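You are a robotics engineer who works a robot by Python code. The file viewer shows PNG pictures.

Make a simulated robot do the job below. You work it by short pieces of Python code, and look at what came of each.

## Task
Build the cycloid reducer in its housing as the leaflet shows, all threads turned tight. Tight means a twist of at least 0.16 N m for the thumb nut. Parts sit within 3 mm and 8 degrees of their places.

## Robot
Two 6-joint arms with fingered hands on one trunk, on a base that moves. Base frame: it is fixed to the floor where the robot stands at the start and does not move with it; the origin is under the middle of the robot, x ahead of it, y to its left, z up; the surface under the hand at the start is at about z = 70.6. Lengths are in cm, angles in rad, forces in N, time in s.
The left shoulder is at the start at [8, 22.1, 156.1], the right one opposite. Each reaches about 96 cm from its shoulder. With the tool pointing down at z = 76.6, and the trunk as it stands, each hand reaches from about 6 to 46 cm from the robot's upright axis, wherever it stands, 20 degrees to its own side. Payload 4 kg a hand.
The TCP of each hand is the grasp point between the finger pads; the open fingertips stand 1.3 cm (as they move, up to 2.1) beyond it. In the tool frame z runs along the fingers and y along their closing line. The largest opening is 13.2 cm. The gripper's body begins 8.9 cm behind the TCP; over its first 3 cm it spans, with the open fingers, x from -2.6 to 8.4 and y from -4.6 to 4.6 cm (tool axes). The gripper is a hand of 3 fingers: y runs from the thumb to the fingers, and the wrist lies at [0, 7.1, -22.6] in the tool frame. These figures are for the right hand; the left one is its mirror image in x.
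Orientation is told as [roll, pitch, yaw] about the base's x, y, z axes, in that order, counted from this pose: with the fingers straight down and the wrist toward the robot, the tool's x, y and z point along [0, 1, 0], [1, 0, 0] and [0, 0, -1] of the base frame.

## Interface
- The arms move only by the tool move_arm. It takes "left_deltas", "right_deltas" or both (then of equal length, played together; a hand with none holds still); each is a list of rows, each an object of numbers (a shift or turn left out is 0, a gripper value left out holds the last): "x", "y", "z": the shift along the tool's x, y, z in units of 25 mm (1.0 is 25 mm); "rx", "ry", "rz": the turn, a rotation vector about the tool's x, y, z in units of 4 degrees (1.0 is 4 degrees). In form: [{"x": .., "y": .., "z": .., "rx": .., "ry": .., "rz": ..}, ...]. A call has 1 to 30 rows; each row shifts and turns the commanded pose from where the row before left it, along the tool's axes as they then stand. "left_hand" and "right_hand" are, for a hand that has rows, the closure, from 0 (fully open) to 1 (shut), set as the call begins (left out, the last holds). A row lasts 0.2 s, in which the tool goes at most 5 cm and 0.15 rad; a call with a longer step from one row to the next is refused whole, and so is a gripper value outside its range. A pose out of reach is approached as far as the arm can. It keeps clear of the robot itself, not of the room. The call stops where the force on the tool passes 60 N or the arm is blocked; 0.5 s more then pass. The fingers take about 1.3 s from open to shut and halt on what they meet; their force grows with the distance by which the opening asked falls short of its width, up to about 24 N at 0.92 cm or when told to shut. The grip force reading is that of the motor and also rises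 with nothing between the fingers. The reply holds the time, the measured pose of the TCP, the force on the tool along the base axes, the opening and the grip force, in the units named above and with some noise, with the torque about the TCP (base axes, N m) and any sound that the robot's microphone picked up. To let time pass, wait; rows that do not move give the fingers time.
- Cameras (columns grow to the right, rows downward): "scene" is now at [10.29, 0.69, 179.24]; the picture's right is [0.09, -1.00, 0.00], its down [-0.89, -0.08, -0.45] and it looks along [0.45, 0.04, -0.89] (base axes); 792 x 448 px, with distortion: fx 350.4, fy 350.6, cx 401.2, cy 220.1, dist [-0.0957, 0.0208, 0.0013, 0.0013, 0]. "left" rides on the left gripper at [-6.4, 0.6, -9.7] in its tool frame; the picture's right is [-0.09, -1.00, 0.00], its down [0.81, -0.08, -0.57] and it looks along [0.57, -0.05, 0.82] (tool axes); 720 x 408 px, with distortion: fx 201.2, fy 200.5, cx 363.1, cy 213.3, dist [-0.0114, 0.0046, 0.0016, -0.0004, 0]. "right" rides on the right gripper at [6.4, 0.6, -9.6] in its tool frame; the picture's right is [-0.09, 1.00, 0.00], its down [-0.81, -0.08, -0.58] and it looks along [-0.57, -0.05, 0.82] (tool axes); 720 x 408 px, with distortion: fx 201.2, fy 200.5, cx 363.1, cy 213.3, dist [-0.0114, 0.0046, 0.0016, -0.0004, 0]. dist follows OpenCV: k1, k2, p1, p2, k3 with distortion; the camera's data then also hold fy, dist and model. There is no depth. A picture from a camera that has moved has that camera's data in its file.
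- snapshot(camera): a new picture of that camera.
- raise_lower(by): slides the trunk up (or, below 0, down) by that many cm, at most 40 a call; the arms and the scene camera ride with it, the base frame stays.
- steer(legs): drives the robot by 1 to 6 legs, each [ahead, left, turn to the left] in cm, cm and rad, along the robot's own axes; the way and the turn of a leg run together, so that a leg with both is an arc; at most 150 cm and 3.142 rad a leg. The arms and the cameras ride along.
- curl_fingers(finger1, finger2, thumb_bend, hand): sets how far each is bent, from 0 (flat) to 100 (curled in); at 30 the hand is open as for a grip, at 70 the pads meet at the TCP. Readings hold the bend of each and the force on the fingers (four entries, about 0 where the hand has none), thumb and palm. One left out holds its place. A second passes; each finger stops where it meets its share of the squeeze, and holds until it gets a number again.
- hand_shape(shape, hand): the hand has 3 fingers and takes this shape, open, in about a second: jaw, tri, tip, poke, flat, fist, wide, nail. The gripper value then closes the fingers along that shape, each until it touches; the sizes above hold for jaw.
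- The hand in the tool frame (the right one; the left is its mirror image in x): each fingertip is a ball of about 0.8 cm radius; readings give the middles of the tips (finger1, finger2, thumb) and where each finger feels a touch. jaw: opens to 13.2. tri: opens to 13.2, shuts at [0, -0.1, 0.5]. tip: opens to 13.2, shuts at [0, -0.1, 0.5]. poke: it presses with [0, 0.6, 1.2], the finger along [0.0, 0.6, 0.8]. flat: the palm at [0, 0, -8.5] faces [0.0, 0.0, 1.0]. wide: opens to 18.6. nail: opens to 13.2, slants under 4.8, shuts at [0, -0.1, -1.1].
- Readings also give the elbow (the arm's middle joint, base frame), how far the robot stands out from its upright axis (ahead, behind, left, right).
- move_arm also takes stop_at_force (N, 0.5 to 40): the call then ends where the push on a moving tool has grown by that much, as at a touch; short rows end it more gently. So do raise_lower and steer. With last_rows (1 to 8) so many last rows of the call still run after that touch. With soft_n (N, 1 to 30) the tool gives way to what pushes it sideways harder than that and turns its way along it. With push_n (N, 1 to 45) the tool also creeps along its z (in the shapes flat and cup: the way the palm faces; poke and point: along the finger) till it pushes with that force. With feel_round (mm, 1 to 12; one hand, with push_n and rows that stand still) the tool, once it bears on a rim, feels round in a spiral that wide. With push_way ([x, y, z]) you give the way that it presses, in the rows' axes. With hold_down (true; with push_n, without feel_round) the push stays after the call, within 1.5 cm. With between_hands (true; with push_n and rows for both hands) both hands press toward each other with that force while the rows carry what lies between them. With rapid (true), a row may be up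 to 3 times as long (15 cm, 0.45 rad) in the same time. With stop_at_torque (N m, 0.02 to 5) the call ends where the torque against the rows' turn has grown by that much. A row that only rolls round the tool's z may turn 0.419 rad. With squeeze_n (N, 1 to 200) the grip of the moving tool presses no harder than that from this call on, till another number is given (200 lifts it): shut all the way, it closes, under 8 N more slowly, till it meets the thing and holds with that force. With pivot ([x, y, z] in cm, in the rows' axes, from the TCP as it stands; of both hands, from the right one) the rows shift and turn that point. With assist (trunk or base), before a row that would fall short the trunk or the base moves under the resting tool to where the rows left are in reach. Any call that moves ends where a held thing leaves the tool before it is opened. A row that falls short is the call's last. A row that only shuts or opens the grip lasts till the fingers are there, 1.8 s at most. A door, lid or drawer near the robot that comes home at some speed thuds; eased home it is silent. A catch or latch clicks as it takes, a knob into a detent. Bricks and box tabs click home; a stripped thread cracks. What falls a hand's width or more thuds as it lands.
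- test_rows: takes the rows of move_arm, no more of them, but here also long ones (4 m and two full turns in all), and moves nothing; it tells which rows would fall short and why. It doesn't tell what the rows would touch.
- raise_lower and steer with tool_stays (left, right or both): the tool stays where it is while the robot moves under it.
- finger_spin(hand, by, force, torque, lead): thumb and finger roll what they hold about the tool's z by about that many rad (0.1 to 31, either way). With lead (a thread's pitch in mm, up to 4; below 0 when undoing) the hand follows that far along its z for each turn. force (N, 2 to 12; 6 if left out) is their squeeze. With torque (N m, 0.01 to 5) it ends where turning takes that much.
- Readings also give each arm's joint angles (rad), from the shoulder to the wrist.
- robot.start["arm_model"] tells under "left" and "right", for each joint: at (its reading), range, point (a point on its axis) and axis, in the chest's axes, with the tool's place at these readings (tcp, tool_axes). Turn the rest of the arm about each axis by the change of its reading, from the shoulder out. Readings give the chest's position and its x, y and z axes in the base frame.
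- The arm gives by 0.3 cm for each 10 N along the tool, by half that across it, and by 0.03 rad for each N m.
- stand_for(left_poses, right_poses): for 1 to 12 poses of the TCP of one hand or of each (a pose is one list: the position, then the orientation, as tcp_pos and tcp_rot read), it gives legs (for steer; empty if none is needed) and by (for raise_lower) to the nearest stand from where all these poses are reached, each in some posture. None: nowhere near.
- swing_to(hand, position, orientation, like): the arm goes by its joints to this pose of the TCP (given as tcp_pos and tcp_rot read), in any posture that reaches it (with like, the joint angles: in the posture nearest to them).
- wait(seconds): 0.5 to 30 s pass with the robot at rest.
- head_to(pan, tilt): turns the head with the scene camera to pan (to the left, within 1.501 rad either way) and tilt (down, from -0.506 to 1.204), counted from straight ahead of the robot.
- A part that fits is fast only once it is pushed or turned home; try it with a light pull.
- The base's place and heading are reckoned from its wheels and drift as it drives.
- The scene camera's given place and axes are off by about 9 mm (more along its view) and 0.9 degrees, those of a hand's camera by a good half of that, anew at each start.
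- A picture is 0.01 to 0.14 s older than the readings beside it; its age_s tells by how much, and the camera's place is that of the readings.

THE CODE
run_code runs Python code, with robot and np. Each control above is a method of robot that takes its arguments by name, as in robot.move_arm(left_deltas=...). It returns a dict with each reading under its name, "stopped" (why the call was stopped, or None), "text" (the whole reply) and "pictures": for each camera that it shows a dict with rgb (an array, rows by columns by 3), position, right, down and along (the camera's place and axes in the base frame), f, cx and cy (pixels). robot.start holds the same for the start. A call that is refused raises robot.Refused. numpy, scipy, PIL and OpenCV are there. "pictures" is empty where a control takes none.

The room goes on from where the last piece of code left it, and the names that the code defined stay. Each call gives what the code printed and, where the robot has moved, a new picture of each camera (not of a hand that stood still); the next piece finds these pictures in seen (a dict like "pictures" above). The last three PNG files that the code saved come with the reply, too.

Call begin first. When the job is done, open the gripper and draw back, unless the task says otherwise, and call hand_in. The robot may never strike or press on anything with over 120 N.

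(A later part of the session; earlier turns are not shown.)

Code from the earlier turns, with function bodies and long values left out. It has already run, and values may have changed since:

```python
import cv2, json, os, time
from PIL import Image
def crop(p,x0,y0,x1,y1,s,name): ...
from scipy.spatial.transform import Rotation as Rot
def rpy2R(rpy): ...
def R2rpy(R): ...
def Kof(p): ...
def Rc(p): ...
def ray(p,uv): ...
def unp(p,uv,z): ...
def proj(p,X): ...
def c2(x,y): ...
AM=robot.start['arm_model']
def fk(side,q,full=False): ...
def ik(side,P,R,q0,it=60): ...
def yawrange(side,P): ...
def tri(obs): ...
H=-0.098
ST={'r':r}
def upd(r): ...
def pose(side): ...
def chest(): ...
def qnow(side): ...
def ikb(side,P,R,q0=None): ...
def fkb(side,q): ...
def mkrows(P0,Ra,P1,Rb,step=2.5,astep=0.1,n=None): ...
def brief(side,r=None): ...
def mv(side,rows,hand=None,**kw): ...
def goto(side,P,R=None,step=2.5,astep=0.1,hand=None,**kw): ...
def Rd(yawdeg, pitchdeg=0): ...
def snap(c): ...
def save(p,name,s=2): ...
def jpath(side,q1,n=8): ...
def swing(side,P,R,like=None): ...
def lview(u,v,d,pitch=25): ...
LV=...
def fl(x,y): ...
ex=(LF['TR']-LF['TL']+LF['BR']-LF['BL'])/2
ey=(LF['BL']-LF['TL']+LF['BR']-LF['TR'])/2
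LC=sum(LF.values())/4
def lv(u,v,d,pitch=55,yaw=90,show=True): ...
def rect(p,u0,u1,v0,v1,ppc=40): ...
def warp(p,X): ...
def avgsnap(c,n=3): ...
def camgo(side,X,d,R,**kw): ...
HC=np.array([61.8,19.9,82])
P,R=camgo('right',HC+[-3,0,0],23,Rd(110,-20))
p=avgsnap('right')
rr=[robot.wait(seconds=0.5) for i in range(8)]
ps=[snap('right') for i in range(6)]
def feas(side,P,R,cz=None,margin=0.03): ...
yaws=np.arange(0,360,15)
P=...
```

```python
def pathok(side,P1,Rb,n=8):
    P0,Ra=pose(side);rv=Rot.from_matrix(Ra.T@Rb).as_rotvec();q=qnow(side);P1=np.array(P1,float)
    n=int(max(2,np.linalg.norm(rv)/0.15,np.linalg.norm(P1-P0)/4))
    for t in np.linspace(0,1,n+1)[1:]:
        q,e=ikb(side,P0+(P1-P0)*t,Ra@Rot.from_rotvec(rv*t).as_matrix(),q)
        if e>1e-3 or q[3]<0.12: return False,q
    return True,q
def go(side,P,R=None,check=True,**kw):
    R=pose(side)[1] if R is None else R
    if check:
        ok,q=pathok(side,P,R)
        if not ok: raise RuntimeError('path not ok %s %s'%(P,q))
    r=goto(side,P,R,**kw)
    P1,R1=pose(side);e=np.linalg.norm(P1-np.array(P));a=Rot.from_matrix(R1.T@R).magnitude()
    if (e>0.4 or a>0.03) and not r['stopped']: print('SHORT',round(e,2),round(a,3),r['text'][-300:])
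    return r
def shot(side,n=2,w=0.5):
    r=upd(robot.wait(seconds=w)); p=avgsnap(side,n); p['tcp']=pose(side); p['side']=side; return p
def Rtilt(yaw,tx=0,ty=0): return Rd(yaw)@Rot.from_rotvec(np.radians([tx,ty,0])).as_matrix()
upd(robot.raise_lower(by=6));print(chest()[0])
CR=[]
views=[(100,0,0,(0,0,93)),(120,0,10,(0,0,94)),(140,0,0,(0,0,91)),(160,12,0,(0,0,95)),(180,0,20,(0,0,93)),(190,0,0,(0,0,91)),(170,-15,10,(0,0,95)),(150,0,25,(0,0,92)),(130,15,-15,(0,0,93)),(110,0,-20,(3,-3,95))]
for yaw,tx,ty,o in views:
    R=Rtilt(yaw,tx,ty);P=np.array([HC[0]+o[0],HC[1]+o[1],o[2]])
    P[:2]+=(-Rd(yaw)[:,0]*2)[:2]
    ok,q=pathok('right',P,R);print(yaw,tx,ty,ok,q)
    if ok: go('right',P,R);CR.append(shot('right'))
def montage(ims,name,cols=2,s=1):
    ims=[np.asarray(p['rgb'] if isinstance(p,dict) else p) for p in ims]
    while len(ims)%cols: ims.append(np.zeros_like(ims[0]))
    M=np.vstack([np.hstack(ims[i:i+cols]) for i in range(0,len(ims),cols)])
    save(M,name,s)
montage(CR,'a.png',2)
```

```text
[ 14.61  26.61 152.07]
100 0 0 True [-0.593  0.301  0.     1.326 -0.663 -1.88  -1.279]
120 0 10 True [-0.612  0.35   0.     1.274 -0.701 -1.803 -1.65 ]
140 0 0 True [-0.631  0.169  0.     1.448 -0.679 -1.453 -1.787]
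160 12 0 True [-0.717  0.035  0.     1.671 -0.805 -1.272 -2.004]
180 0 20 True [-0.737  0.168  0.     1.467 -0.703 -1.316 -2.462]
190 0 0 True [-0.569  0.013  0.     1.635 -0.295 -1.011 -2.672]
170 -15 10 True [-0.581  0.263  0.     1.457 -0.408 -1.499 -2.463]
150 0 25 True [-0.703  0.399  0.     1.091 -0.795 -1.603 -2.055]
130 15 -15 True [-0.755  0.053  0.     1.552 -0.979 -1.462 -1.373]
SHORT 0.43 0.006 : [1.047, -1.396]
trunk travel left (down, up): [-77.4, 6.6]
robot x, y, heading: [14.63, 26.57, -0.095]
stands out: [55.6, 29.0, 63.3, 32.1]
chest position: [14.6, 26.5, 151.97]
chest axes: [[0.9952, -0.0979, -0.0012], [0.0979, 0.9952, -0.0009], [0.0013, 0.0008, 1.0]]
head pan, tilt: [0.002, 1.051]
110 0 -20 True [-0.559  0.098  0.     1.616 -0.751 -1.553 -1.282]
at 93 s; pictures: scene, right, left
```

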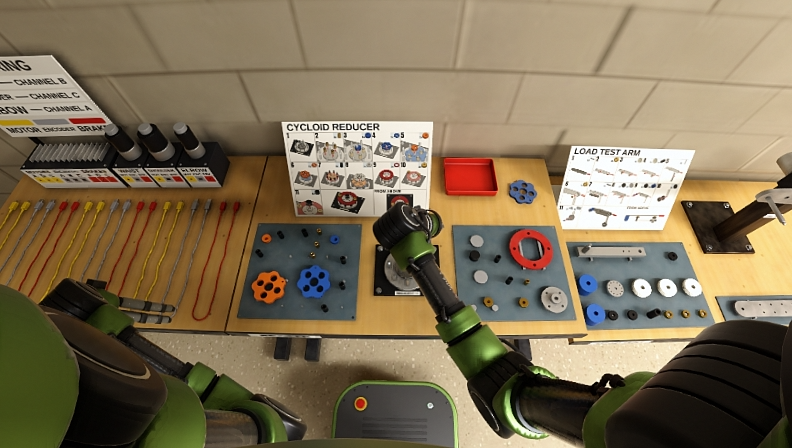

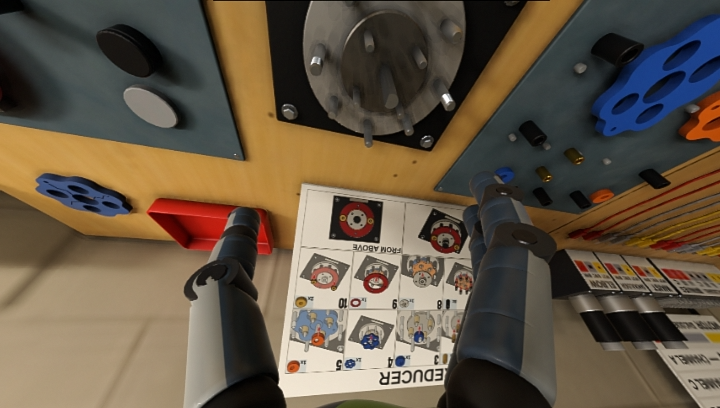

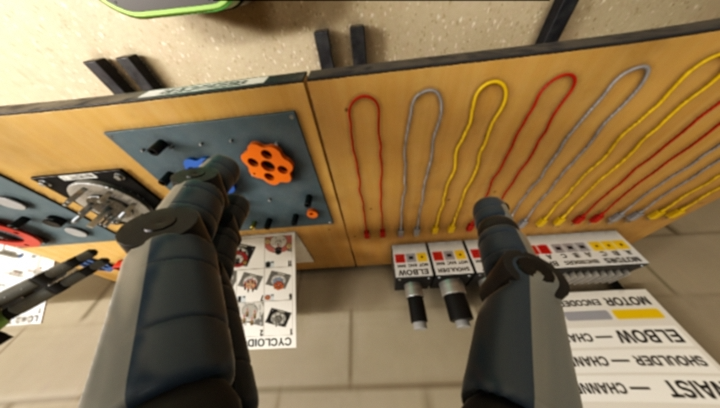

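View /workdir/runs/start0/a.png

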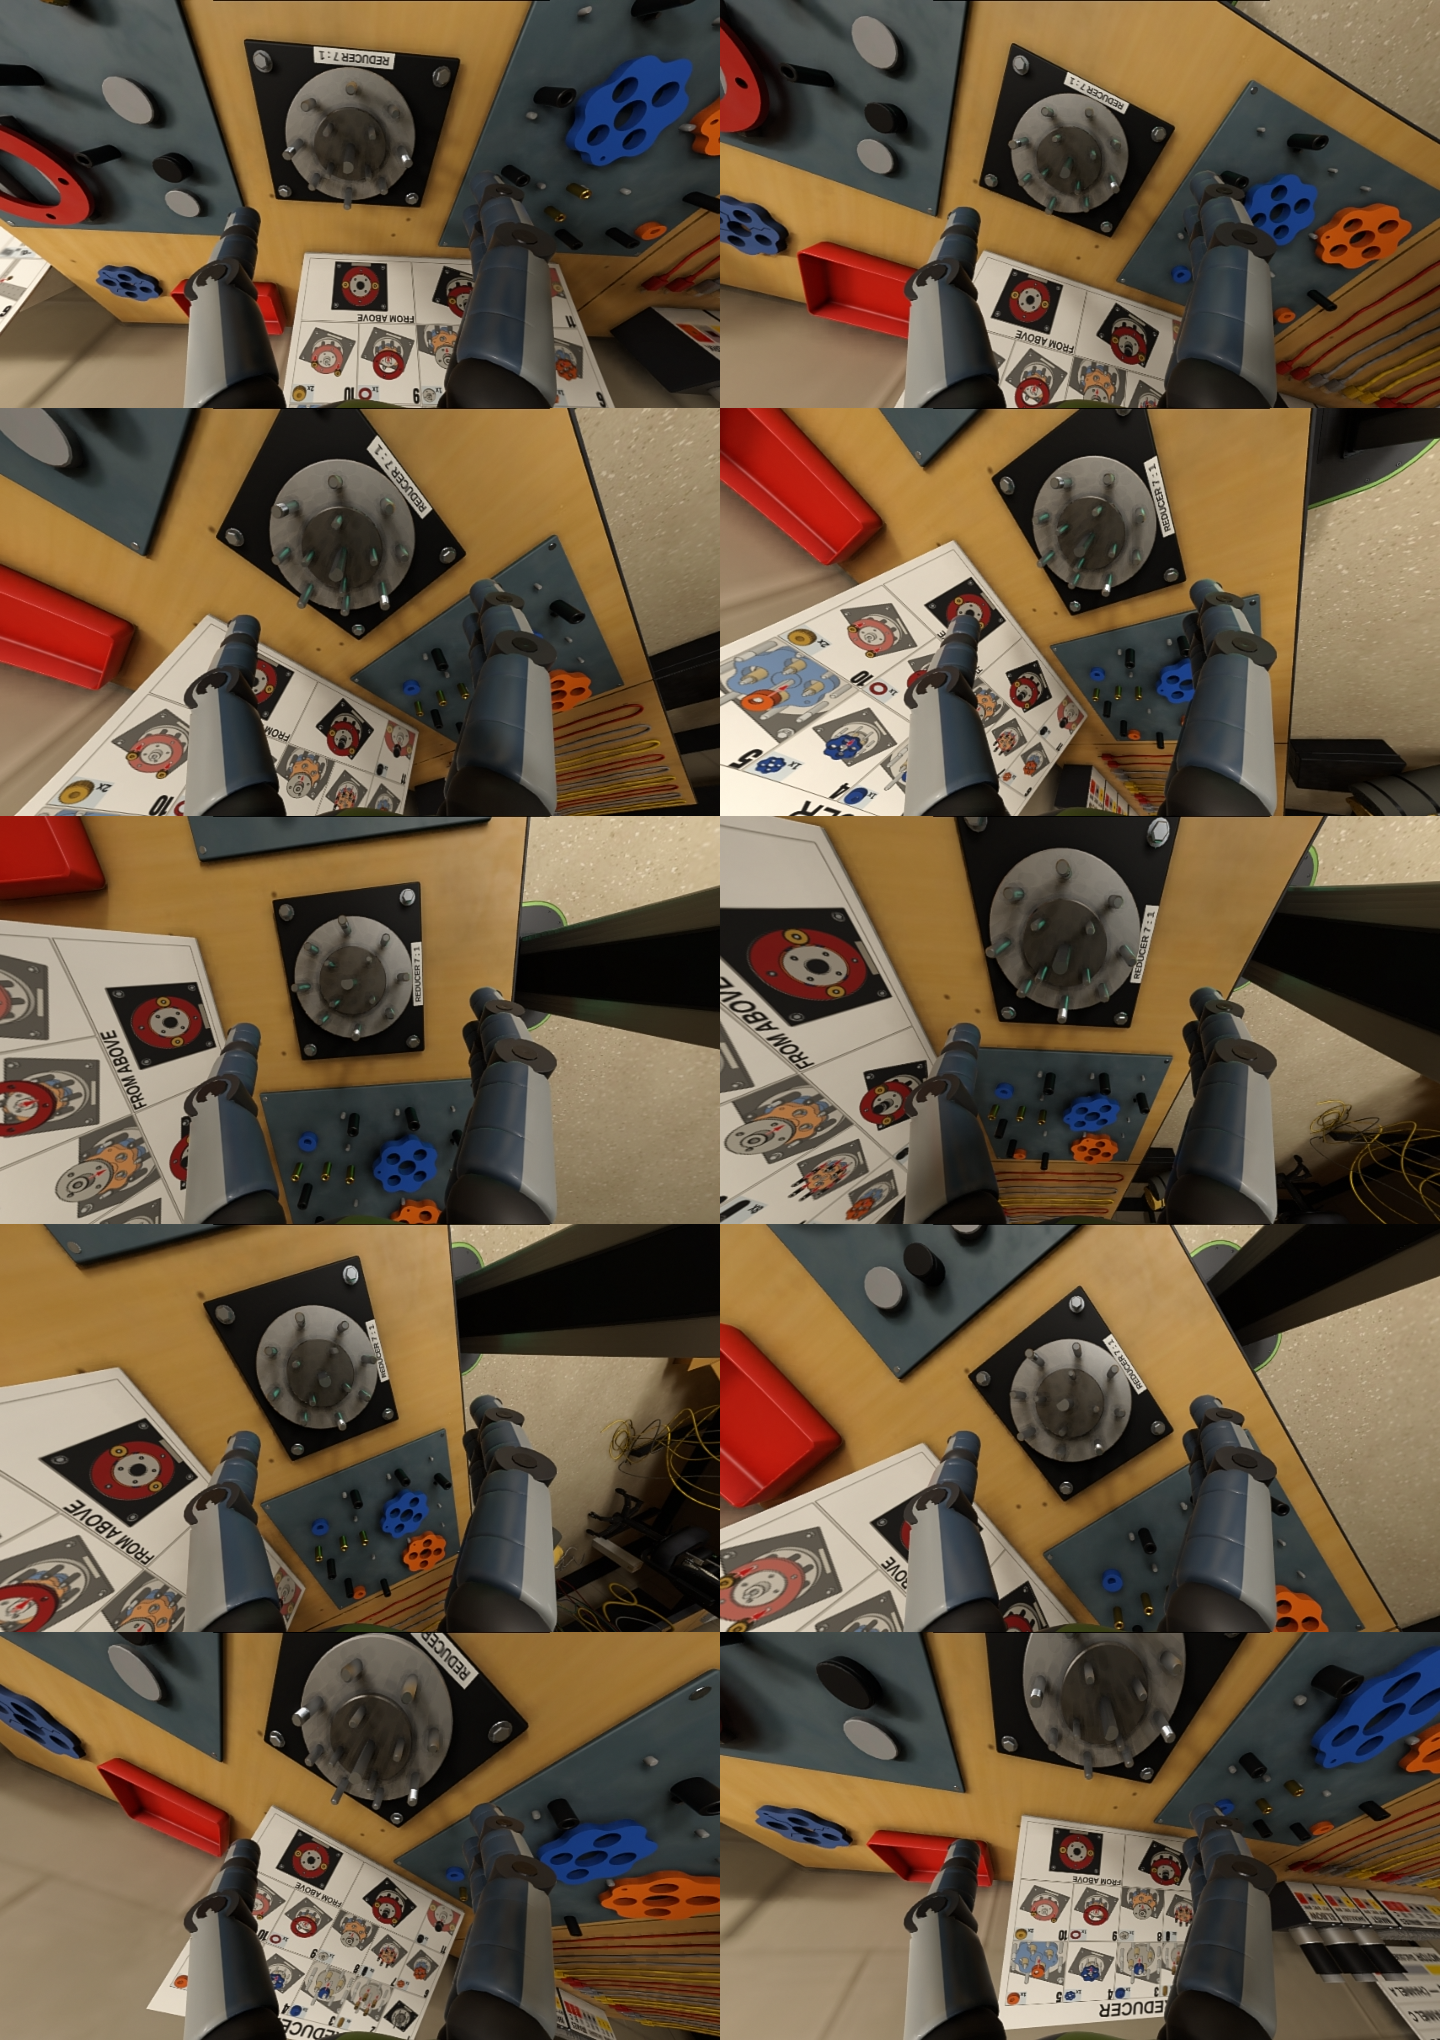

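```python
from scipy.optimize import least_squares
from scipy.sparse import lil_matrix
import itertools
def projv(p,X):
    c=(X-np.array(p['position']))@Rc(p); x=c[...,0]/c[...,2];y=c[...,1]/c[...,2];k1,k2,t1,t2,k3=p['dist'];r2=x*x+y*y;f=1+k1*r2+k2*r2*r2
    xd=x*f+2*t1*x*y+t2*(r2+2*x*x);yd=y*f+t1*(r2+2*y*y)+2*t2*x*y
    uv=np.stack([xd*p['f']+p['cx'],yd*p['fy']+p['cy']],-1)
    uv[c[...,2]<0.5]=-1000
    return uv
def handmask(side):
    m=np.full((408,720),255,'u1')
    if side=='right':
        cv2.fillPoly(m,[np.array([(226,200),(268,200),(264,300),(290,395),(440,392),(458,300),(458,200),(468,164),(505,164),(530,190),(564,230),(560,408),(180,408),(178,275)])],0)
    else:
        cv2.fillPoly(m,[np.array([(205,148),(246,148),(254,200),(250,300),(266,400),(455,400),(474,300),(466,192),(512,190),(540,250),(576,275),(586,408),(75,408),(112,225),(165,168)])],0)
    m[:4]=0
    return m
Ez=np.array([0,0,1.]);Ef=np.array([np.cos(H),np.sin(H),0]);El=np.array([-np.sin(H),np.cos(H),0])
def grid_table(c,w,h,z,ppc):
    # picture right = -El, picture up = Ef
    U,V=np.meshgrid((np.arange(int(w*ppc))+.5)/ppc-w/2,(np.arange(int(h*ppc))+.5)/ppc-h/2)
    return np.array([c[0],c[1],z])-U[...,None]*El-V[...,None]*Ef
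def grid_leaf(ppc):
    U,V=np.meshgrid(np.linspace(-.55,.55,int(46*ppc)),np.linspace(-.55,.55,int(33*ppc)));return LC+U[...,None]*ex+V[...,None]*ey
sift=cv2.SIFT_create(contrastThreshold=0.02)
def feats(p,G):
    uv=projv(p,G).astype('f4');im=cv2.remap(cv2.cvtColor(np.asarray(p['rgb']),cv2.COLOR_RGB2GRAY),uv[...,0],uv[...,1],cv2.INTER_CUBIC)
    m=cv2.erode(cv2.remap(handmask(p['side']),uv[...,0],uv[...,1],cv2.INTER_NEAREST),np.ones((15,15),'u1'))
    return im,m,uv
def tracks(ps,G,win=21,nmax=300):
    D=[feats(p,G) for p in ps];out=[]
    kd=[sift.detectAndCompute(d[0],d[1]) for d in D]
    used=[]
    order=np.argsort([-d[1].mean() for d in D])
    for i in order:
        im,m,uv=D[i]
        pts=cv2.goodFeaturesToTrack(im,nmax,0.03,14,mask=m,blockSize=7)
        if pts is None: continue
        pts=pts.reshape(-1,2)
        tr=[{i:pt} for pt in pts]
        for j in range(len(ps)):
            if j==i or kd[j][1] is None or kd[i][1] is None or len(kd[j][0])<5: continue
            ms=[a for a,b in cv2.BFMatcher().knnMatch(kd[i][1],kd[j][1],k=2) if a.distance<0.8*b.distance]
            A=np.array([kd[i][0][a.queryIdx].pt for a in ms]).reshape(-1,2);B=np.array([kd[j][0][a.trainIdx].pt for a in ms]).reshape(-1,2)
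            k=np.linalg.norm(A-B,axis=1)<60;A=A[k];B=B[k]
            if len(A)<8: continue
            Hm,inl=cv2.findHomography(A,B,cv2.RANSAC,3.0)
            if Hm is None or inl.sum()<8: continue
            wj=cv2.warpPerspective(D[j][0],Hm,im.shape[::-1],flags=cv2.INTER_CUBIC|cv2.WARP_INVERSE_MAP);mj=cv2.warpPerspective(D[j][1],Hm,im.shape[::-1],flags=cv2.INTER_NEAREST|cv2.WARP_INVERSE_MAP)
            h=win//2;s=6
            for t,pt in zip(tr,pts):
                x,y=int(pt[0]),int(pt[1])
                if min(x,y)<h+s or x>=im.shape[1]-h-s or y>=im.shape[0]-h-s or not mj[y,x]: continue
                c=cv2.matchTemplate(wj[y-h-s:y+h+s+1,x-h-s:x+h+s+1],im[y-h:y+h+1,x-h:x+h+1],cv2.TM_CCOEFF_NORMED)
                a,b=np.unravel_index(c.argmax(),c.shape)
                if c[a,b]<0.9 or a in(0,2*s) or b in(0,2*s): continue
                dy=0.5*(c[a-1,b]-c[a+1,b])/(c[a-1,b]-2*c[a,b]+c[a+1,b]);dx=0.5*(c[a,b-1]-c[a,b+1])/(c[a,b-1]-2*c[a,b]+c[a,b+1])
                t[j]=cv2.perspectiveTransform(np.array([[[x+b-s+dx,y+a-s+dy]]],float),Hm)[0,0]
        for t in tr:
            if len(t)>=3:
                out.append({j:np.array([cv2.getRectSubPix(np.ascontiguousarray(D[j][2][...,k]),(1,1),(float(v[0]),float(v[1])))[0,0] for k in(0,1)]) for j,v in t.items()})
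    return out
for p in LV: p['side']='right'
PS=CR+LV
t0=time.time()
TL=tracks(PS,grid_leaf(14),nmax=40);TT=tracks(PS,grid_table(HC,70,50,79.3,14),nmax=60)
print(len(TL),len(TT),time.time()-t0,[sum(j in t for t in TL) for j in range(len(PS))],[sum(j in t for t in TT) for j in range(len(PS))])
```

```text
631 350 30.31134057044983 [286, 242, 163, 239, 257, 217, 197, 59, 354, 452, 502, 224, 170, 378, 435, 309, 278] [212, 209, 204, 236, 205, 158, 177, 141, 141, 160, 47, 0, 0, 0, 0, 69, 49]
at 93 s; pictures: none, as the robot has not moved
```

```python
def corr(p,x):
    q=dict(p);M=Rc(p);q['position']=np.array(p['position'])+M@x[:3];M2=M@Rot.from_rotvec(x[3:6]).as_matrix()
    q['right'],q['down'],q['along']=M2.T
    if len(x)>6: q['f']=p['f']*(1+x[6]);q['fy']=p['fy']*(1+x[6])
    if len(x)>7: d=np.array(p['dist'],float).copy();d[0]+=x[7];q['dist']=d
    return q
def solveBA(ps,T,x0,iters=3):
    keep=None
    oi=np.array([k for k,t in enumerate(T) for j in t]);oj=np.array([j for t in T for j in t]);ouv=np.array([t[j] for t in T for j in t],float)
    w=np.ones(len(oi))
    def res(x,full=False):
        cs=[corr(p,x) for p in ps];D=np.zeros((len(oi),3));O=np.zeros((len(oi),3))
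        for j,c in enumerate(cs):
            k=oj==j
            if k.any(): D[k]=ray(c,ouv[k]);O[k]=c['position']
        M=(np.eye(3)-D[:,:,None]*D[:,None,:])*w[:,None,None]
        for it in range(2):
            A=np.zeros((len(T),3,3));b=np.zeros((len(T),3));np.add.at(A,oi,M);np.add.at(b,oi,(M@O[...,None])[...,0])
            X=np.linalg.solve(A+1e-9*np.eye(3),b[...,None])[...,0]
            if it==0: M=M/np.maximum(np.linalg.norm(X[oi]-O,axis=1),5)[:,None,None]**2*400
        e=np.zeros((len(oi),2))
        for j,c in enumerate(cs):
            k=oj==j
            if k.any(): e[k]=projv(c,X[oi[k]])-ouv[k]
        e=np.clip(e,-30,30)
        return (e,X) if full else (e*np.sqrt(w)[:,None]).ravel()
    x=np.array(x0,float)
    for it in range(iters):
        s=least_squares(res,x,loss='soft_l1',f_scale=0.5,x_scale=np.r_[.1,.1,.1,.005,.005,.005,.005,.005][:len(x)],diff_step=None);x=s.x
        e,X=res(x,True);n=np.linalg.norm(e,axis=1);w=np.where(n<max(1.0,3.5*np.median(n)),1,1e-3)
    print('x',np.round(x,4).tolist(),'median px',np.median(n),'kept',(w>.5).mean())
    print('per view',np.array([np.median(n[oj==j]) if (oj==j).any() else 0 for j in range(len(ps))]))
    return x,X,e,oi,oj
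xr,X,e,oi,oj=solveBA(PS,TL+TT,np.zeros(6))
xr2,X2,*_=solveBA(PS,TL+TT,np.r_[xr,0,0],2)
print(np.histogram(X[len(TL):,2],np.arange(77,84,0.2)))
```

```text
x [0.1444, -0.2311, -0.8216, 0.0014, 0.0074, -0.0011] median px 0.642363775623984 kept 0.9861152141802068
per view [0.316 1.18  0.998 0.603 0.498 0.779 1.192 0.946 0.479 0.547 0.161 0.662 0.584 0.611 1.092 1.03  0.781]
x [0.1649, -0.2649, -0.999, 0.0005, 0.0065, -0.0017, 0.007, 0.0032] median px 0.6190505394496157 kept 0.9874446085672083
per view [0.303 1.183 0.968 0.559 0.581 0.763 1.192 0.902 0.479 0.551 0.228 0.748 0.587 0.435 1.216 0.989 0.661]
(array([ 0,  0,  0,  0,  0,  0,  0,  0,  0,  0,  0,  0,  1,  0,  1,  3, 20, 18, 22, 31, 47, 26, 22, 13, 44, 26, 13,  9, 14,  4,  5,  8,  7,  3]), array([77. , 77.2, 77.4, 77.6, 77.8, 78. , 78.2, 78.4, 78.6, 78.8, 79. , 79.2, 79.4, 79.6, 79.8, 80. , 80.2, 80.4, 80.6, 80.8, 81. , 81.2, 81.4,
       81.6, 81.8, 82. , 82.2, 82.4, 82.6, 82.8, 83. , 83.2, 83.4, 83.6, 83.8]))
at 93 s; pictures: none, as the robot has not moved
```

```python
def freeBA(ps,T,x,X,sp=0.1,sr=0.003,intr=False):
    oi=np.array([k for k,t in enumerate(T) for j in t]);oj=np.array([j for t in T for j in t]);ouv=np.array([t[j] for t in T for j in t],float)
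    n=len(ps);m=len(T);nx=len(x)
    def cams(v):
        return [corr(corr(p,v[:nx]),v[nx+6*j:nx+6*j+6]) for j,p in enumerate(ps)]
    def res(v):
        Xs=v[nx+6*n:].reshape(-1,3);e=np.zeros((len(oi),2))
        for j,c in enumerate(cams(v)):
            k=oj==j
            if k.any(): e[k]=projv(c,Xs[oi[k]])-ouv[k]
        e=np.clip(e,-30,30)/0.25
        e=e/np.sqrt(np.sqrt(1+(e**2).sum(1)/2))[:,None]
        return np.r_[e.ravel()*0.5,(v[nx:nx+6*n].reshape(-1,6)/np.r_[sp,sp,sp,sr,sr,sr]).ravel()]
    S=lil_matrix((2*len(oi)+6*n,nx+6*n+3*m),dtype=int)
    for a,(i,j) in enumerate(zip(oi,oj)):
        S[2*a:2*a+2,:nx]=1;S[2*a:2*a+2,nx+6*j:nx+6*j+6]=1;S[2*a:2*a+2,nx+6*n+3*i:nx+6*n+3*i+3]=1
    for k in range(6*n): S[2*len(oi)+k,nx+k]=1
    from scipy.optimize._numdiff import approx_derivative,group_columns
    from scipy.sparse.linalg import spsolve
    from scipy import sparse
    S=S.tocsr();g=group_columns(S)
    v=np.r_[x,np.zeros(6*n),X.ravel()]
    for it in range(12):
        f=res(v);J=approx_derivative(res,v,method='2-point',abs_step=1e-6,sparsity=(S,g),f0=f)
        A=(J.T@J).tocsc();dv=spsolve(A+sparse.diags(A.diagonal()*1e-7+1e-3),-J.T@f)
        a=1
        while a>1e-2 and (res(v+a*dv)**2).sum()>(f**2).sum(): a/=2
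        v=v+a*dv
    Xs=v[nx+6*n:].reshape(-1,3);cs=cams(v);e=np.array([projv(cs[j],Xs[i][None])[0]-u for i,j,u in zip(oi,oj,ouv)])
    print('x',np.round(v[:nx],4).tolist(),'median',np.median(np.linalg.norm(e,axis=1)))
    d=v[nx:nx+6*n].reshape(-1,6)
    for j,p in enumerate(ps): print(j,'dpos(base)',Rc(p)@d[j,:3],'drot(base,mrad)',np.round(Rc(p)@d[j,3:]*1000,1))
    return v[:nx],Xs,cs
xf,Xf,csR=freeBA(PS,TL+TT,xr,X)
xf2,Xf2,_=freeBA(PS,TL+TT,np.r_[xf,0,0],Xf)
print(np.histogram(Xf[len(TL):,2],np.arange(79,84,0.2)))
```

```text
x [0.1699, -0.3074, -0.7797, 0.0001, 0.0053, -0.0006] median 0.06116835220216657
0 dpos(base) [ 0.024 -0.019  0.013] drot(base,mrad) [-1.2  2.1  1.2]
1 dpos(base) [ 0.081 -0.123  0.133] drot(base,mrad) [-0.   1.5  0. ]
2 dpos(base) [-0.104  0.046 -0.075] drot(base,mrad) [-0.9  0.1  0.1]
3 dpos(base) [ 0.068  0.014 -0.105] drot(base,mrad) [0.6 0.7 1.4]
4 dpos(base) [-0.051  0.031 -0.055] drot(base,mrad) [-0.4 -0.1 -0.2]
5 dpos(base) [ 0.019  0.006 -0.095] drot(base,mrad) [-0.4 -0.6 -2. ]
6 dpos(base) [0.049 0.002 0.115] drot(base,mrad) [-0.3  1.5 -1.8]
7 dpos(base) [-0.096  0.035  0.079] drot(base,mrad) [ 0.4  0.6 -0.5]
8 dpos(base) [ 0.074 -0.066 -0.005] drot(base,mrad) [-0.8 -0.4  2.4]
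9 dpos(base) [ 0.009 -0.022 -0.11 ] drot(base,mrad) [-0.6 -0.4  1.8]
10 dpos(base) [0.024 0.031 0.068] drot(base,mrad) [ 1.2  1.5 -0.3]
11 dpos(base) [ 0.068 -0.019 -0.043] drot(base,mrad) [ 1.9 -1.4 -0.9]
12 dpos(base) [-0.011  0.02   0.027] drot(base,mrad) [-0.7 -1.   0.6]
13 dpos(base) [-0.096  0.005 -0.021] drot(base,mrad) [-0.3 -1.3 -0.2]
14 dpos(base) [-0.019 -0.001  0.084] drot(base,mrad) [-0.7 -0.7 -0.8]
15 dpos(base) [-0.049  0.041 -0.063] drot(base,mrad) [-1.2 -0.1 -0.7]
16 dpos(base) [0.011 0.021 0.055] drot(base,mrad) [ 0.2 -1.1 -1. ]
x [0.1608, -0.3125, -0.8206, -0.0002, 0.0055, -0.0009, 0.0016, 0.0001] median 0.06006004610386889
0 dpos(base) [ 0.021 -0.014  0.007] drot(base,mrad) [-1.3  1.8  1.1]
1 dpos(base) [ 0.081 -0.12   0.133] drot(base,mrad) [-0.1  1.6 -0. ]
2 dpos(base) [-0.105  0.047 -0.078] drot(base,mrad) [-0.9  0.1  0.1]
3 dpos(base) [ 0.067  0.013 -0.102] drot(base,mrad) [0.5 0.8 1.3]
4 dpos(base) [-0.048  0.03  -0.056] drot(base,mrad) [-0.6  0.1 -0.1]
5 dpos(base) [ 0.024 -0.002 -0.102] drot(base,mrad) [-0.1 -0.4 -1.7]
6 dpos(base) [ 0.055 -0.003  0.11 ] drot(base,mrad) [-0.3  1.8 -1.4]
7 dpos(base) [-0.092  0.037  0.075] drot(base,mrad) [ 0.2  0.8 -0.5]
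8 dpos(base) [ 0.07  -0.063 -0.013] drot(base,mrad) [-0.8 -0.7  2.3]
9 dpos(base) [ 0.004 -0.02  -0.113] drot(base,mrad) [-0.5 -0.5  1.8]
10 dpos(base) [0.009 0.03  0.072] drot(base,mrad) [ 1.2  1.6 -0.4]
11 dpos(base) [ 0.067 -0.021 -0.042] drot(base,mrad) [ 1.9 -1.5 -1. ]
12 dpos(base) [-0.008  0.026  0.031] drot(base,mrad) [-0.6 -1.2  0.6]
13 dpos(base) [-0.092  0.006 -0.014] drot(base,mrad) [-0.2 -1.5 -0.1]
14 dpos(base) [-0.019 -0.005  0.088] drot(base,mrad) [-0.7 -0.8 -0.9]
15 dpos(base) [-0.045  0.043 -0.057] drot(base,mrad) [-1.3  0.1 -0.9]
16 dpos(base) [0.013 0.019 0.063] drot(base,mrad) [ 0.1 -0.8 -1.1]
(array([ 0,  0,  0,  0,  0, 15,  6,  6, 15, 38, 67, 38, 26, 14, 42,  9, 16, 19, 13,  9,  0,  4,  1,  1]), array([79. , 79.2, 79.4, 79.6, 79.8, 80. , 80.2, 80.4, 80.6, 80.8, 81. , 81.2, 81.4, 81.6, 81.8, 82. , 82.2, 82.4, 82.6, 82.8, 83. , 83.2, 83.4,
       83.6, 83.8]))
at 93 s; pictures: none, as the robot has not moved
```

```python
XC={'right':xf,'left':np.zeros(6)}
XL=Xf[:len(TL)]
u,s,vt=np.linalg.svd(XL-XL.mean(0),full_matrices=False);nl=vt[2]*np.sign(vt[2][2]);dl=(XL-XL.mean(0))@nl
for it in range(3):
    k=np.abs(dl)<max(0.03,2.5*np.median(np.abs(dl)));u,s,vt=np.linalg.svd(XL[k]-XL[k].mean(0),full_matrices=False);nl=vt[2]*np.sign(vt[2][2]);dl=(XL-XL[k].mean(0))@nl
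print(nl,np.median(np.abs(dl)),(np.abs(dl)<0.1).sum())
XT=Xf[len(TL):]
G=grid_table(HC,70,50,81,18)
im=warp(csR[1],G).copy()
for Xp in XT:
    d=Xp-G[0,0];x=int(-d@El*18);y=int(-d@Ef*18)
    cv2.circle(im,(x,y),3,(255,255,0),-1);cv2.putText(im,'%.1f'%(Xp[2]-80),(x+3,y),0,0.35,(0,255,255),1)
Image.fromarray(im).save('a.png')
```

```text
[-0.865  0.067  0.498] 0.003031651923055055 631
at 93 s; pictures: a.png
```

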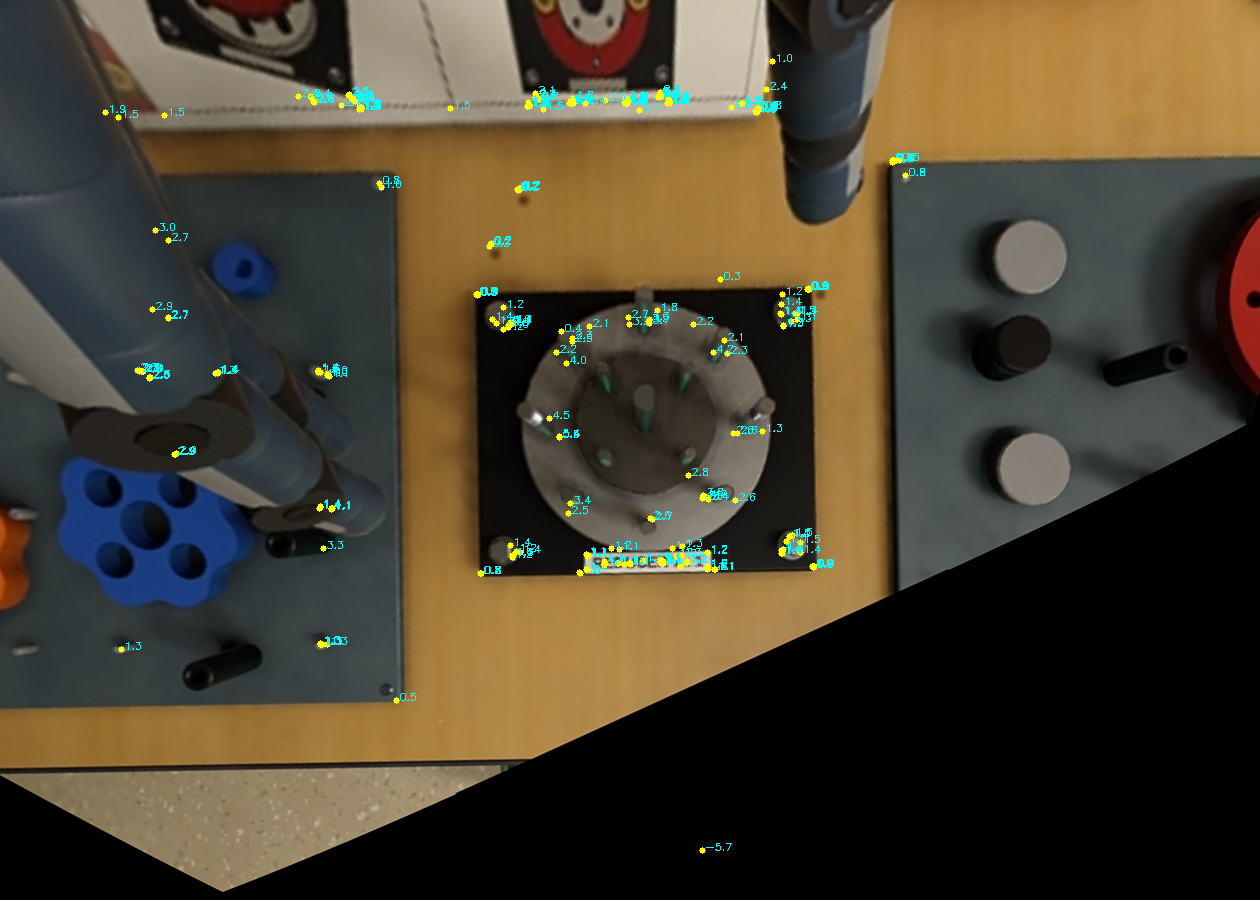

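```python
def gray(p):
    if 'g' not in p: p['g']=cv2.cvtColor(np.asarray(p['rgb']),cv2.COLOR_RGB2GRAY).astype('f4')
    return p['g']
MAP=[]
def addmap(X,t,n,cs,w=1):
    if any(np.linalg.norm(m['X']-X)<0.35 for m in MAP): return
    a=np.cross(n,Ef if abs(n[2])>.9 else Ez);a/=np.linalg.norm(a);b=np.cross(n,a)
    MAP.append(dict(X=X,n=n,a=a,b=b,refs=[cs[j] for j in t],w=w))
for X_,t in zip(XL,TL):
    if len(t)>=4: addmap(X_,t,nl,csR)
nL=len(MAP)
for X_,t in zip(XT,TT):
    d=X_-HC;f,l=d@Ef,d@El
    e=max(np.linalg.norm(projv(csR[j],X_[None])[0]-t[j]) for j in t)
    if e>0.6: continue
    if f<17 and (X_[2]<80.65 and X_[2]>80.0 or (80.7<X_[2]<81.25 and (f<-5.5 and abs(l)<5 or 7.5<abs(l)<10.5))): addmap(X_,t,Ez,csR)
print(nL,len(MAP));print(np.array([m['X'] for m in MAP[nL:]]))
def subpix(c):
    a,b=np.unravel_index(c.argmax(),c.shape)
    if a in(0,c.shape[0]-1) or b in(0,c.shape[1]-1): return None
    gx=(c[a,b+1]-c[a,b-1])/2;gy=(c[a+1,b]-c[a-1,b])/2
    Hs=np.array([[c[a,b+1]-2*c[a,b]+c[a,b-1],(c[a+1,b+1]-c[a+1,b-1]-c[a-1,b+1]+c[a-1,b-1])/4],[0,c[a+1,b]-2*c[a,b]+c[a-1,b]]]);Hs[1,0]=Hs[0,1]
    ev=np.linalg.eigvalsh(Hs)
    if ev[1]>-0.004: return None
    d=-np.linalg.solve(Hs,[gx,gy])
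    if np.abs(d).max()>1: return None
    return c[a,b],b+d[0],a+d[1]
def match(p,s=5,h=9,thr=0.85):
    out=[];pos=np.array(p['position']);Xs=np.array([m['X'] for m in MAP]);uv=projv(p,Xs);g=gray(p);M=Rc(p)
    for m,u in zip(MAP,uv):
        if not(10<u[0]<710 and 12<u[1]<398): continue
        v=pos-m['X'];dist=np.linalg.norm(v);cs_=v@m['n']/dist
        if cs_<0.25: continue
        px=max(-(v@M[:,2])/p['f']*0.85,0.05)
        sc=[np.linalg.norm((r['position']-m['X'])-v*0.85) for r in m['refs']];r=m['refs'][int(np.argmin(sc))]
        px=max(px,0.7*((m['X']-r['position'])@r['along'])/r['f'])
        k=np.arange(-h-s,h+s+1)*px;G=m['X']+k[None,:,None]*m['a']+k[:,None,None]*m['b']
        U=projv(p,G).astype('f4');A=cv2.remap(g,U[...,0],U[...,1],cv2.INTER_CUBIC)
        U=projv(r,G[s:-s,s:-s]).astype('f4');B=cv2.remap(gray(r),U[...,0],U[...,1],cv2.INTER_CUBIC)
        z=subpix(cv2.matchTemplate(cv2.GaussianBlur(A,(0,0),0.8),cv2.GaussianBlur(B,(0,0),0.8),cv2.TM_CCOEFF_NORMED))
        if z is None or z[0]<thr: continue
        out.append((m['X'],projv(p,(m['X']+(z[1]-s)*px*m['a']+(z[2]-s)*px*m['b'])[None])[0]))
    return np.array([o[0] for o in out]).reshape(-1,3),np.array([o[1] for o in out]).reshape(-1,2)
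def locate(p0,s0=6,sp=0.1,sr=0.002,verbose=True):
    pn=corr(p0,XC[p0['side']]);x=np.zeros(6);p=pn
    for s in (s0,3):
        Xs,uv=match(p,s)
        if len(Xs)<4: break
        def res(x): return np.r_[((projv(corr(pn,x),Xs)-uv)/0.25).ravel(),x/np.r_[sp,sp,sp,sr,sr,sr]]
        x=least_squares(res,x,loss='soft_l1',x_scale=[.1,.1,.1,.003,.003,.003]).x
        so=least_squares(res,x,loss='cauchy',x_scale=[.1,.1,.1,.003,.003,.003]);x=so.x;p=corr(pn,x)
    p['dpos']=np.array(p['position'])-pn['position'];p['drot']=Rc(pn)@x[3:];p['nom']=pn;p['nm']=len(Xs)
    if len(Xs)>=4:
        e=np.linalg.norm(projv(p,Xs)-uv,axis=1);sd=np.sqrt(np.diag(np.linalg.inv(so.jac.T@so.jac)))[:3];p['obs']=(Xs,uv)
        if verbose: print('loc n',len(Xs),'table',int((Xs[:,2]<81.3).sum()),'med %.2f'%np.median(e),'dpos',p['dpos'],'drot',np.round(p['drot']*1000,1),'sd %.3f'%sd.max())
    elif verbose: print('loc FAILED')
    return p
t0=time.time()
for j in (1,2,5,7): p=locate(CR[j]);print(p['position']-csR[j]['position'])
print(time.time()-t0)
ims=[warp(csR[j],grid_table(HC,20,18,82.2,30)) for j in (0,1,2,3,4,7)]
montage(ims,'a.png',3,0.85)
```

```text
192 220
[[54.835 16.225 81.16 ]
 [56.142 22.811 81.111]
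 [55.412 18.63  81.187]
 [55.438 20.477 81.115]
 [55.641 21.83  81.104]
 [54.251 10.381 80.962]
 [55.04  17.709 81.141]
 [69.716  9.123 80.916]
 [55.761 28.773 80.75 ]
 [71.192 27.483 80.902]
 [76.787 24.659 80.192]
 [73.916 26.439 80.19 ]
 [56.322 21.008 81.139]
 [55.252 17.334 81.165]
 [55.579 21.147 81.095]
 [55.579 19.727 81.086]
 [76.353  3.784 80.614]
 [49.184 34.131 80.534]
 [55.685 16.173 81.196]
 [55.64  17.902 81.178]
 [68.057  9.898 81.132]
 [56.089 18.047 81.217]
 [55.362 22.865 81.086]
 [54.689 15.826 81.085]
 [55.267 23.318 80.974]
 [67.833 10.708 81.233]
 [69.549 10.575 81.223]
 [76.326  3.426 80.544]]
loc n 96 table 28 med 0.09 dpos [ 0.073 -0.134  0.118] drot [0.3 1.1 0.2] sd 0.028
[-0.009 -0.011 -0.014]
loc n 92 table 28 med 0.08 dpos [-0.103  0.045 -0.075] drot [-0.9  0.2  0.1] sd 0.016
[ 0.001 -0.001 -0.001]
loc n 82 table 18 med 0.07 dpos [ 0.02   0.008 -0.095] drot [-0.4 -0.6 -2. ] sd 0.019
[0.    0.002 0.001]
loc n 51 table 24 med 0.09 dpos [-0.119  0.046  0.062] drot [-0.2 -0.3 -0.3] sd 0.023
[-0.023  0.012 -0.017]
1.0652565956115723
at 93 s; pictures: a.png
```

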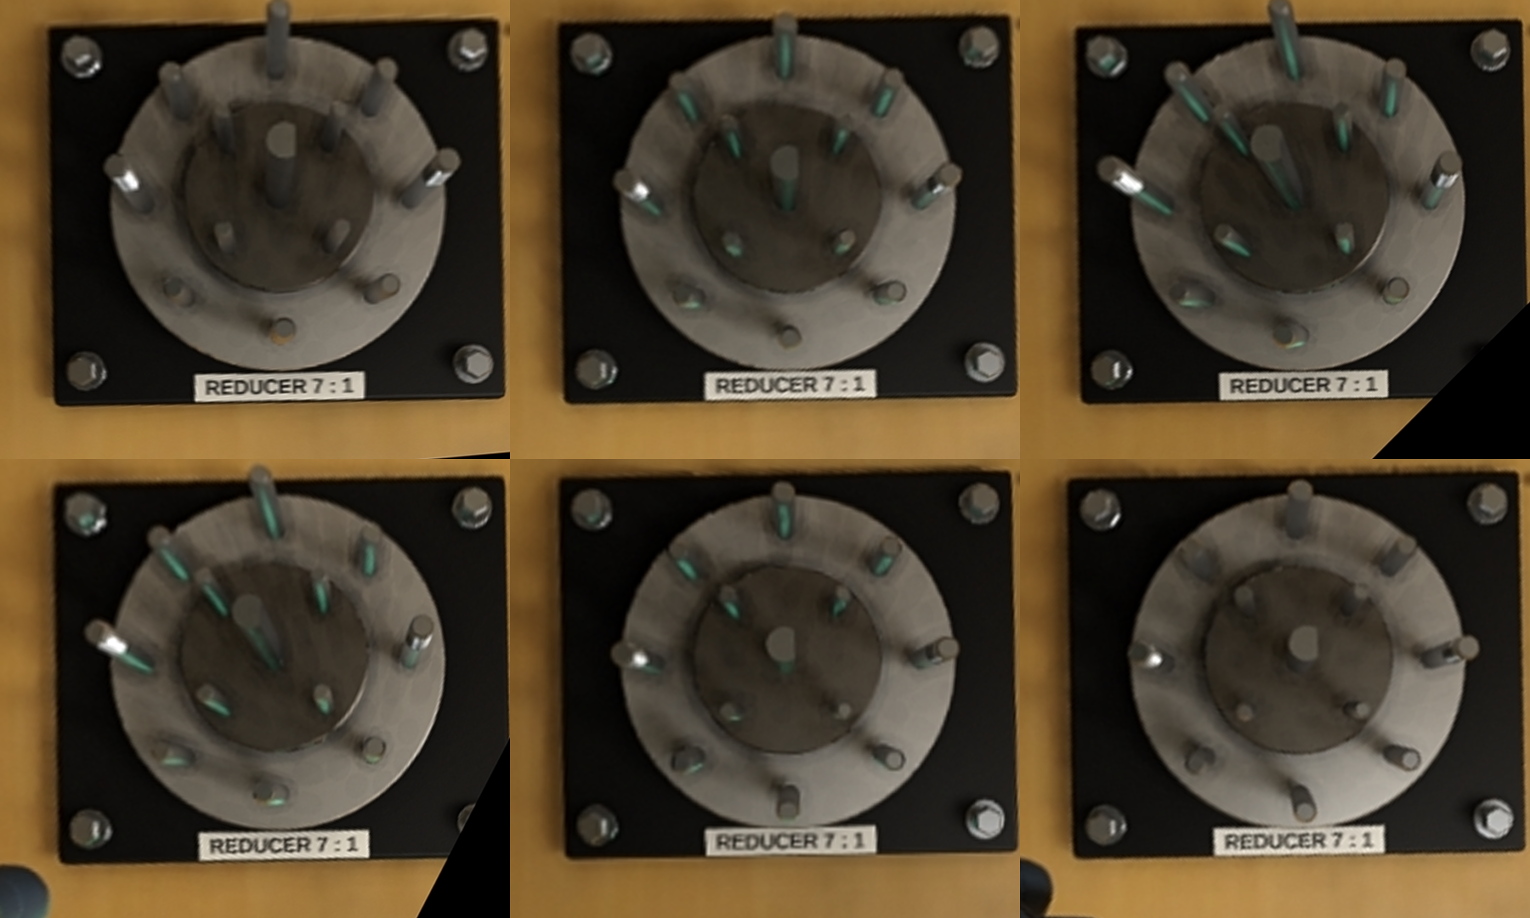

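```python
def samp(img,U):
    U=U.astype('f4');return cv2.remap(img,U[...,0],U[...,1],cv2.INTER_CUBIC)
def fimg(p):
    if 'fi' not in p: p['fi']=np.asarray(p['rgb']).astype('f4')
    return p['fi']
def edges(p,Xc,Xo,s=3,chan=None,sign=0,thr=3):
    # Xc curve points, Xo points just outside; returns found pixels, normals, strengths
    u=projv(p,Xc);t=projv(p,Xo[0])-u if False else None
    u=projv(p,Xc);tg=projv(p,Xc+Xo[1]*0.01)-u;o=projv(p,Xc+Xo[0]*0.01)-u
    tg/=np.linalg.norm(tg,axis=1)[:,None]+1e-9;n=np.c_[tg[:,1],-tg[:,0]];n*=np.sign((n*o).sum(1))[:,None]
    k=np.arange(-s-1,s+1.01,0.25);U=u[:,None]+k[None,:,None]*n[:,None]
    I=(samp(fimg(p),U)+samp(fimg(p),U+tg[:,None]*0.7)+samp(fimg(p),U-tg[:,None]*0.7))/3
    g=(I[:,4:]-I[:,:-4]);kk=k[2:-2]
    g=np.linalg.norm(g,axis=2)/1.7 if chan is None else (g@np.array(chan))*sign if sign else np.abs(g@np.array(chan))
    i=g[:,1:-1].argmax(1)+1;r=np.arange(len(i));a,b,c=g[r,i-1],g[r,i],g[r,i+1]
    d=kk[i]+0.25*np.clip(0.5*(a-c)/(a-2*b+c-1e-6),-1,1)
    ok=(b>thr)&(b>=a)&(b>=c)&(u[:,0]>4)&(u[:,0]<715)&(u[:,1]>5)&(u[:,1]<403)
    if 'mask' in p: ok&=p['mask'][np.clip(u[:,1],0,407).astype(int),np.clip(u[:,0],0,719).astype(int)]>0
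    return u+d[:,None]*n,n,ok,b
def fitmodel(views,fn,x0,free=None,ss=(5,3,2),chan=None,sign=0,thr=3,prior=None,show=None,verbose=True):
    x=np.array(x0,float);free=list(range(len(x))) if free is None else list(free)
    for s in ss:
        E=[]
        for p in views:
            Xc,No,Tg=fn(x,p);E.append(edges(p,Xc,(No,Tg),s,chan,sign,thr))
        def res(v):
            y=x.copy();y[free]=v
            r=[(((projv(p,fn(y,p)[0])-e[0])*e[1]).sum(1))[e[2]] for p,e in zip(views,E)]
            if prior is not None: r.append(prior(y))
            return np.concatenate(r)
        so=least_squares(res,x[free],loss='cauchy',f_scale=max(0.3,s/6));x[free]=so.x
    if verbose: print('fit',np.round(x,3).tolist(),'n',len(so.fun),'med %.2f'%np.median(np.abs(so.fun)))
    ST['E']=E
    return x
def circ(c,r,a0=0,a1=360,n=72):
    a=np.radians(np.linspace(a0,a1,n,endpoint=False));N=np.c_[np.cos(a),np.sin(a),0*a];return np.array(c)+r*N,N,np.c_[-np.sin(a),np.cos(a),0*a]
cfn=lambda x,p:circ(x[:3],x[3])
for c in csR: c['mask']=handmask('right')
V=csR[:10]
c0=HC+(-(278/0.85/30-10))*El+(9-203/0.85/30)*Ef
xo=fitmodel(V,cfn,[c0[0],c0[1],82.2,6.5],thr=12)
xi=fitmodel(V,cfn,[xo[0],xo[1],82.7,3.6],ss=(3,2,2))
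ims=[]
for z in (84.6,85.0,85.4,85.8,86.2,86.6,87,87.4,87.8):
    G=grid_table(xo,14,14,z,32);im=np.median([warp(c,G) for c in V[:8]],0);im=np.clip(im*1.5,0,255).astype('u1').copy();cv2.putText(im,str(z),(5,20),0,.6,(255,255,0),2);ims.append(im)
montage(ims,'a.png',3,0.9)
```

```text
fit [62.734, 18.905, 82.181, 6.555] n 655 med 0.10
fit [62.733, 18.925, 83.001, 3.574] n 679 med 0.38
at 93 s; pictures: a.png
```

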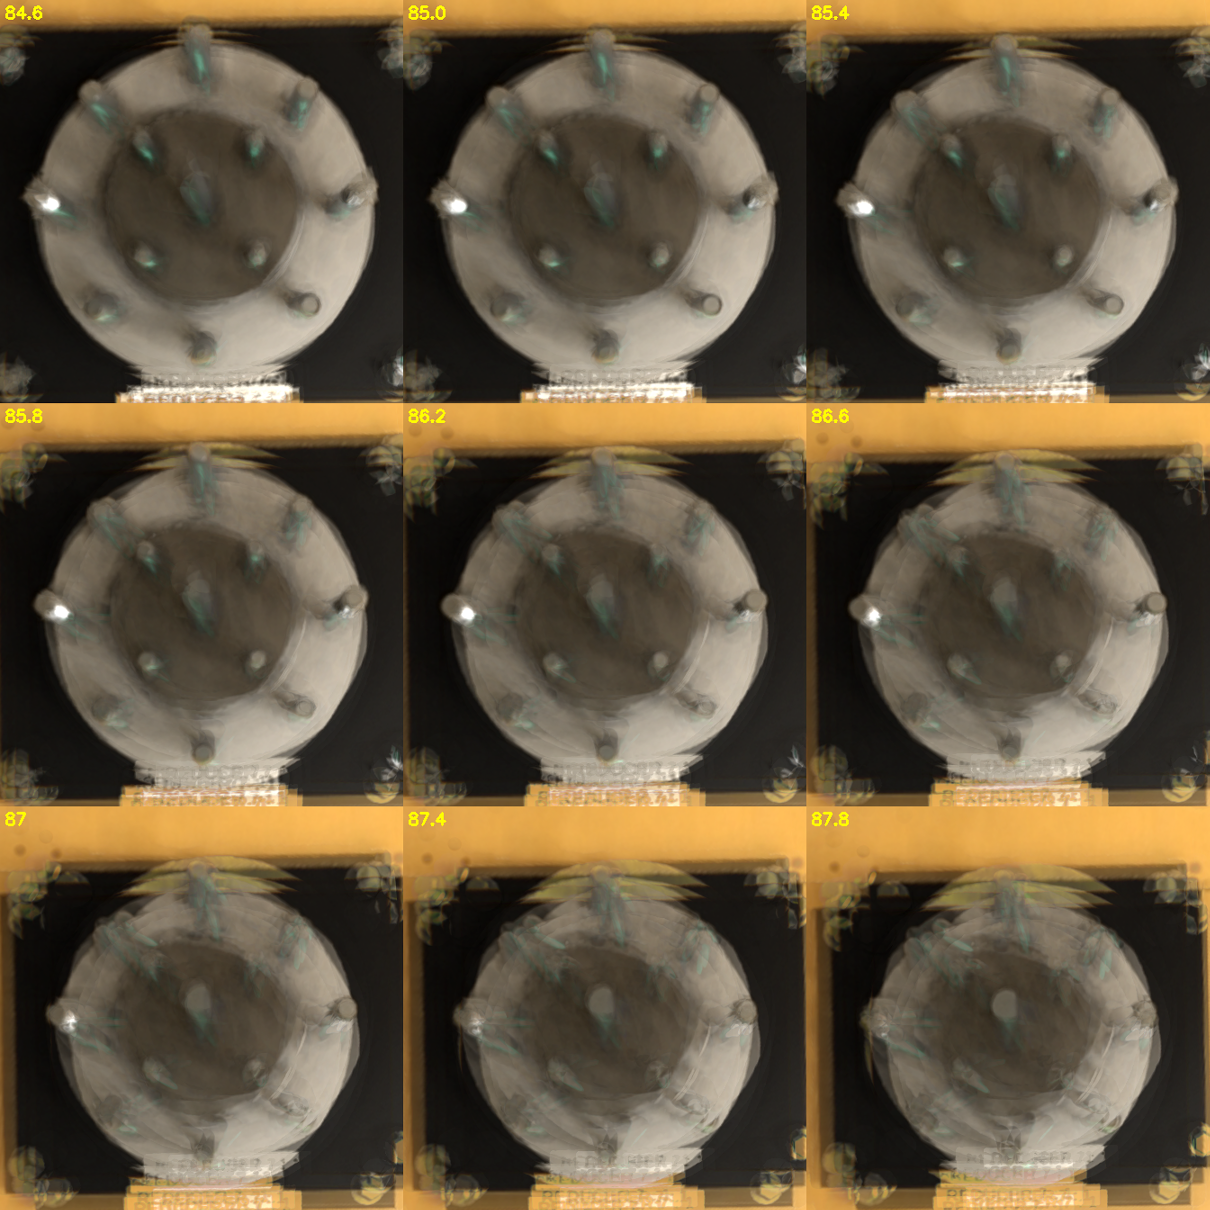

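```python
def hp(r,ang,z,c=None):
    # angle counted from the table's right (-El) towards the back (Ef)
    c=xo if c is None else c
    a=np.radians(ang);return np.array([c[0],c[1],z])+r*(-El*np.cos(a)+Ef*np.sin(a))
def polar(X,c=None):
    c=xo if c is None else c
    d=np.array(X[:2])-c[:2];u,v=-d@El[:2],d@Ef[:2];return round(float(np.hypot(u,v)),3),round(float(np.degrees(np.arctan2(v,u))),2)
PIN={}
for k in range(8):
    z=[86.6,85.0,85.9,85.0][k%4]
    PIN['o%d'%k]=fitmodel(V,lambda x,p:circ(x[:3],x[3],n=24),np.r_[hp(5.05,45*k+1,z),0.33],ss=(2,1.5,1),thr=2,verbose=False);print('o',k,PIN['o%d'%k],polar(PIN['o%d'%k]))
for k in range(4):
    PIN['i%d'%k]=fitmodel(V,lambda x,p:circ(x[:3],x[3],n=24),np.r_[hp(2.7,45+90*k+1,85.7),0.25],ss=(2,1.5,1),thr=2,verbose=False);print('i',k,PIN['i%d'%k],polar(PIN['i%d'%k]))
PIN['s']=fitmodel(V,lambda x,p:circ(x[:3],x[3],-40,220,n=24),np.r_[hp(0,0,88),0.48],ss=(2,1.5,1),thr=2);print(polar(PIN['s']))
def overlay(p,curves,box=None,s=5,gain=1.3,pts=None):
    if box is None:
        u=np.vstack([projv(p,c) for c in curves]);box=(int(max(0,u[:,0].min()-15)),int(max(0,u[:,1].min()-15)),int(min(720,u[:,0].max()+15)),int(min(408,u[:,1].max()+15)))
    x0,y0,x1,y1=box
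    im=np.clip(cv2.resize(np.asarray(p['rgb'])[y0:y1,x0:x1],None,fx=s,fy=s,interpolation=cv2.INTER_CUBIC)*float(gain),0,255).astype('u1')
    for i,c in enumerate(curves):
        for u in (projv(p,np.array(c).reshape(-1,3))-[x0,y0]+.5)*s-.5: cv2.circle(im,(int(round(u[0])),int(round(u[1]))),1,(0,255,0),-1)
    return im
cur=[circ(v[:3],v[3],n=16)[0] for v in PIN.values()]
Image.fromarray(overlay(V[2],cur+[circ(xo[:3],xo[3])[0]],s=6)).save('a.png')
Image.fromarray(overlay(V[8],cur+[circ(xo[:3],xo[3])[0]],s=6)).save('b.png')
```

```text
o 0 [62.305 13.782 86.45   0.39 ] (5.14, 0.83)
o 1 [66.117 14.927 85.023  0.32 ] (5.222, 45.99)
o 2 [67.978 18.481 85.931  0.332] (5.261, 90.99)
o 3 [66.709 22.259 84.971  0.363] (5.201, 135.78)
o 4 [63.176 24.093 86.356  0.394] (5.207, -179.26)
o 5 [59.43  22.908 85.123  0.319] (5.191, -134.84)
o 6 [57.601 19.345 85.827  0.397] (5.152, -89.29)
o 7 [58.8   15.579 84.984  0.388] (5.152, -44.17)
i 0 [64.5   16.843 85.934  0.234] (2.715, 46.19)
i 1 [64.805 20.632 85.931  0.263] (2.697, 135.44)
i 2 [60.982 20.959 85.926  0.281] (2.699, -133.92)
i 3 [60.642 17.153 86.042  0.247] (2.729, -44.44)
fit [62.741, 18.926, 88.19, 0.495] n 236 med 0.12
(0.022, 166.67)
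at 93 s; pictures: a.png, b.png
```

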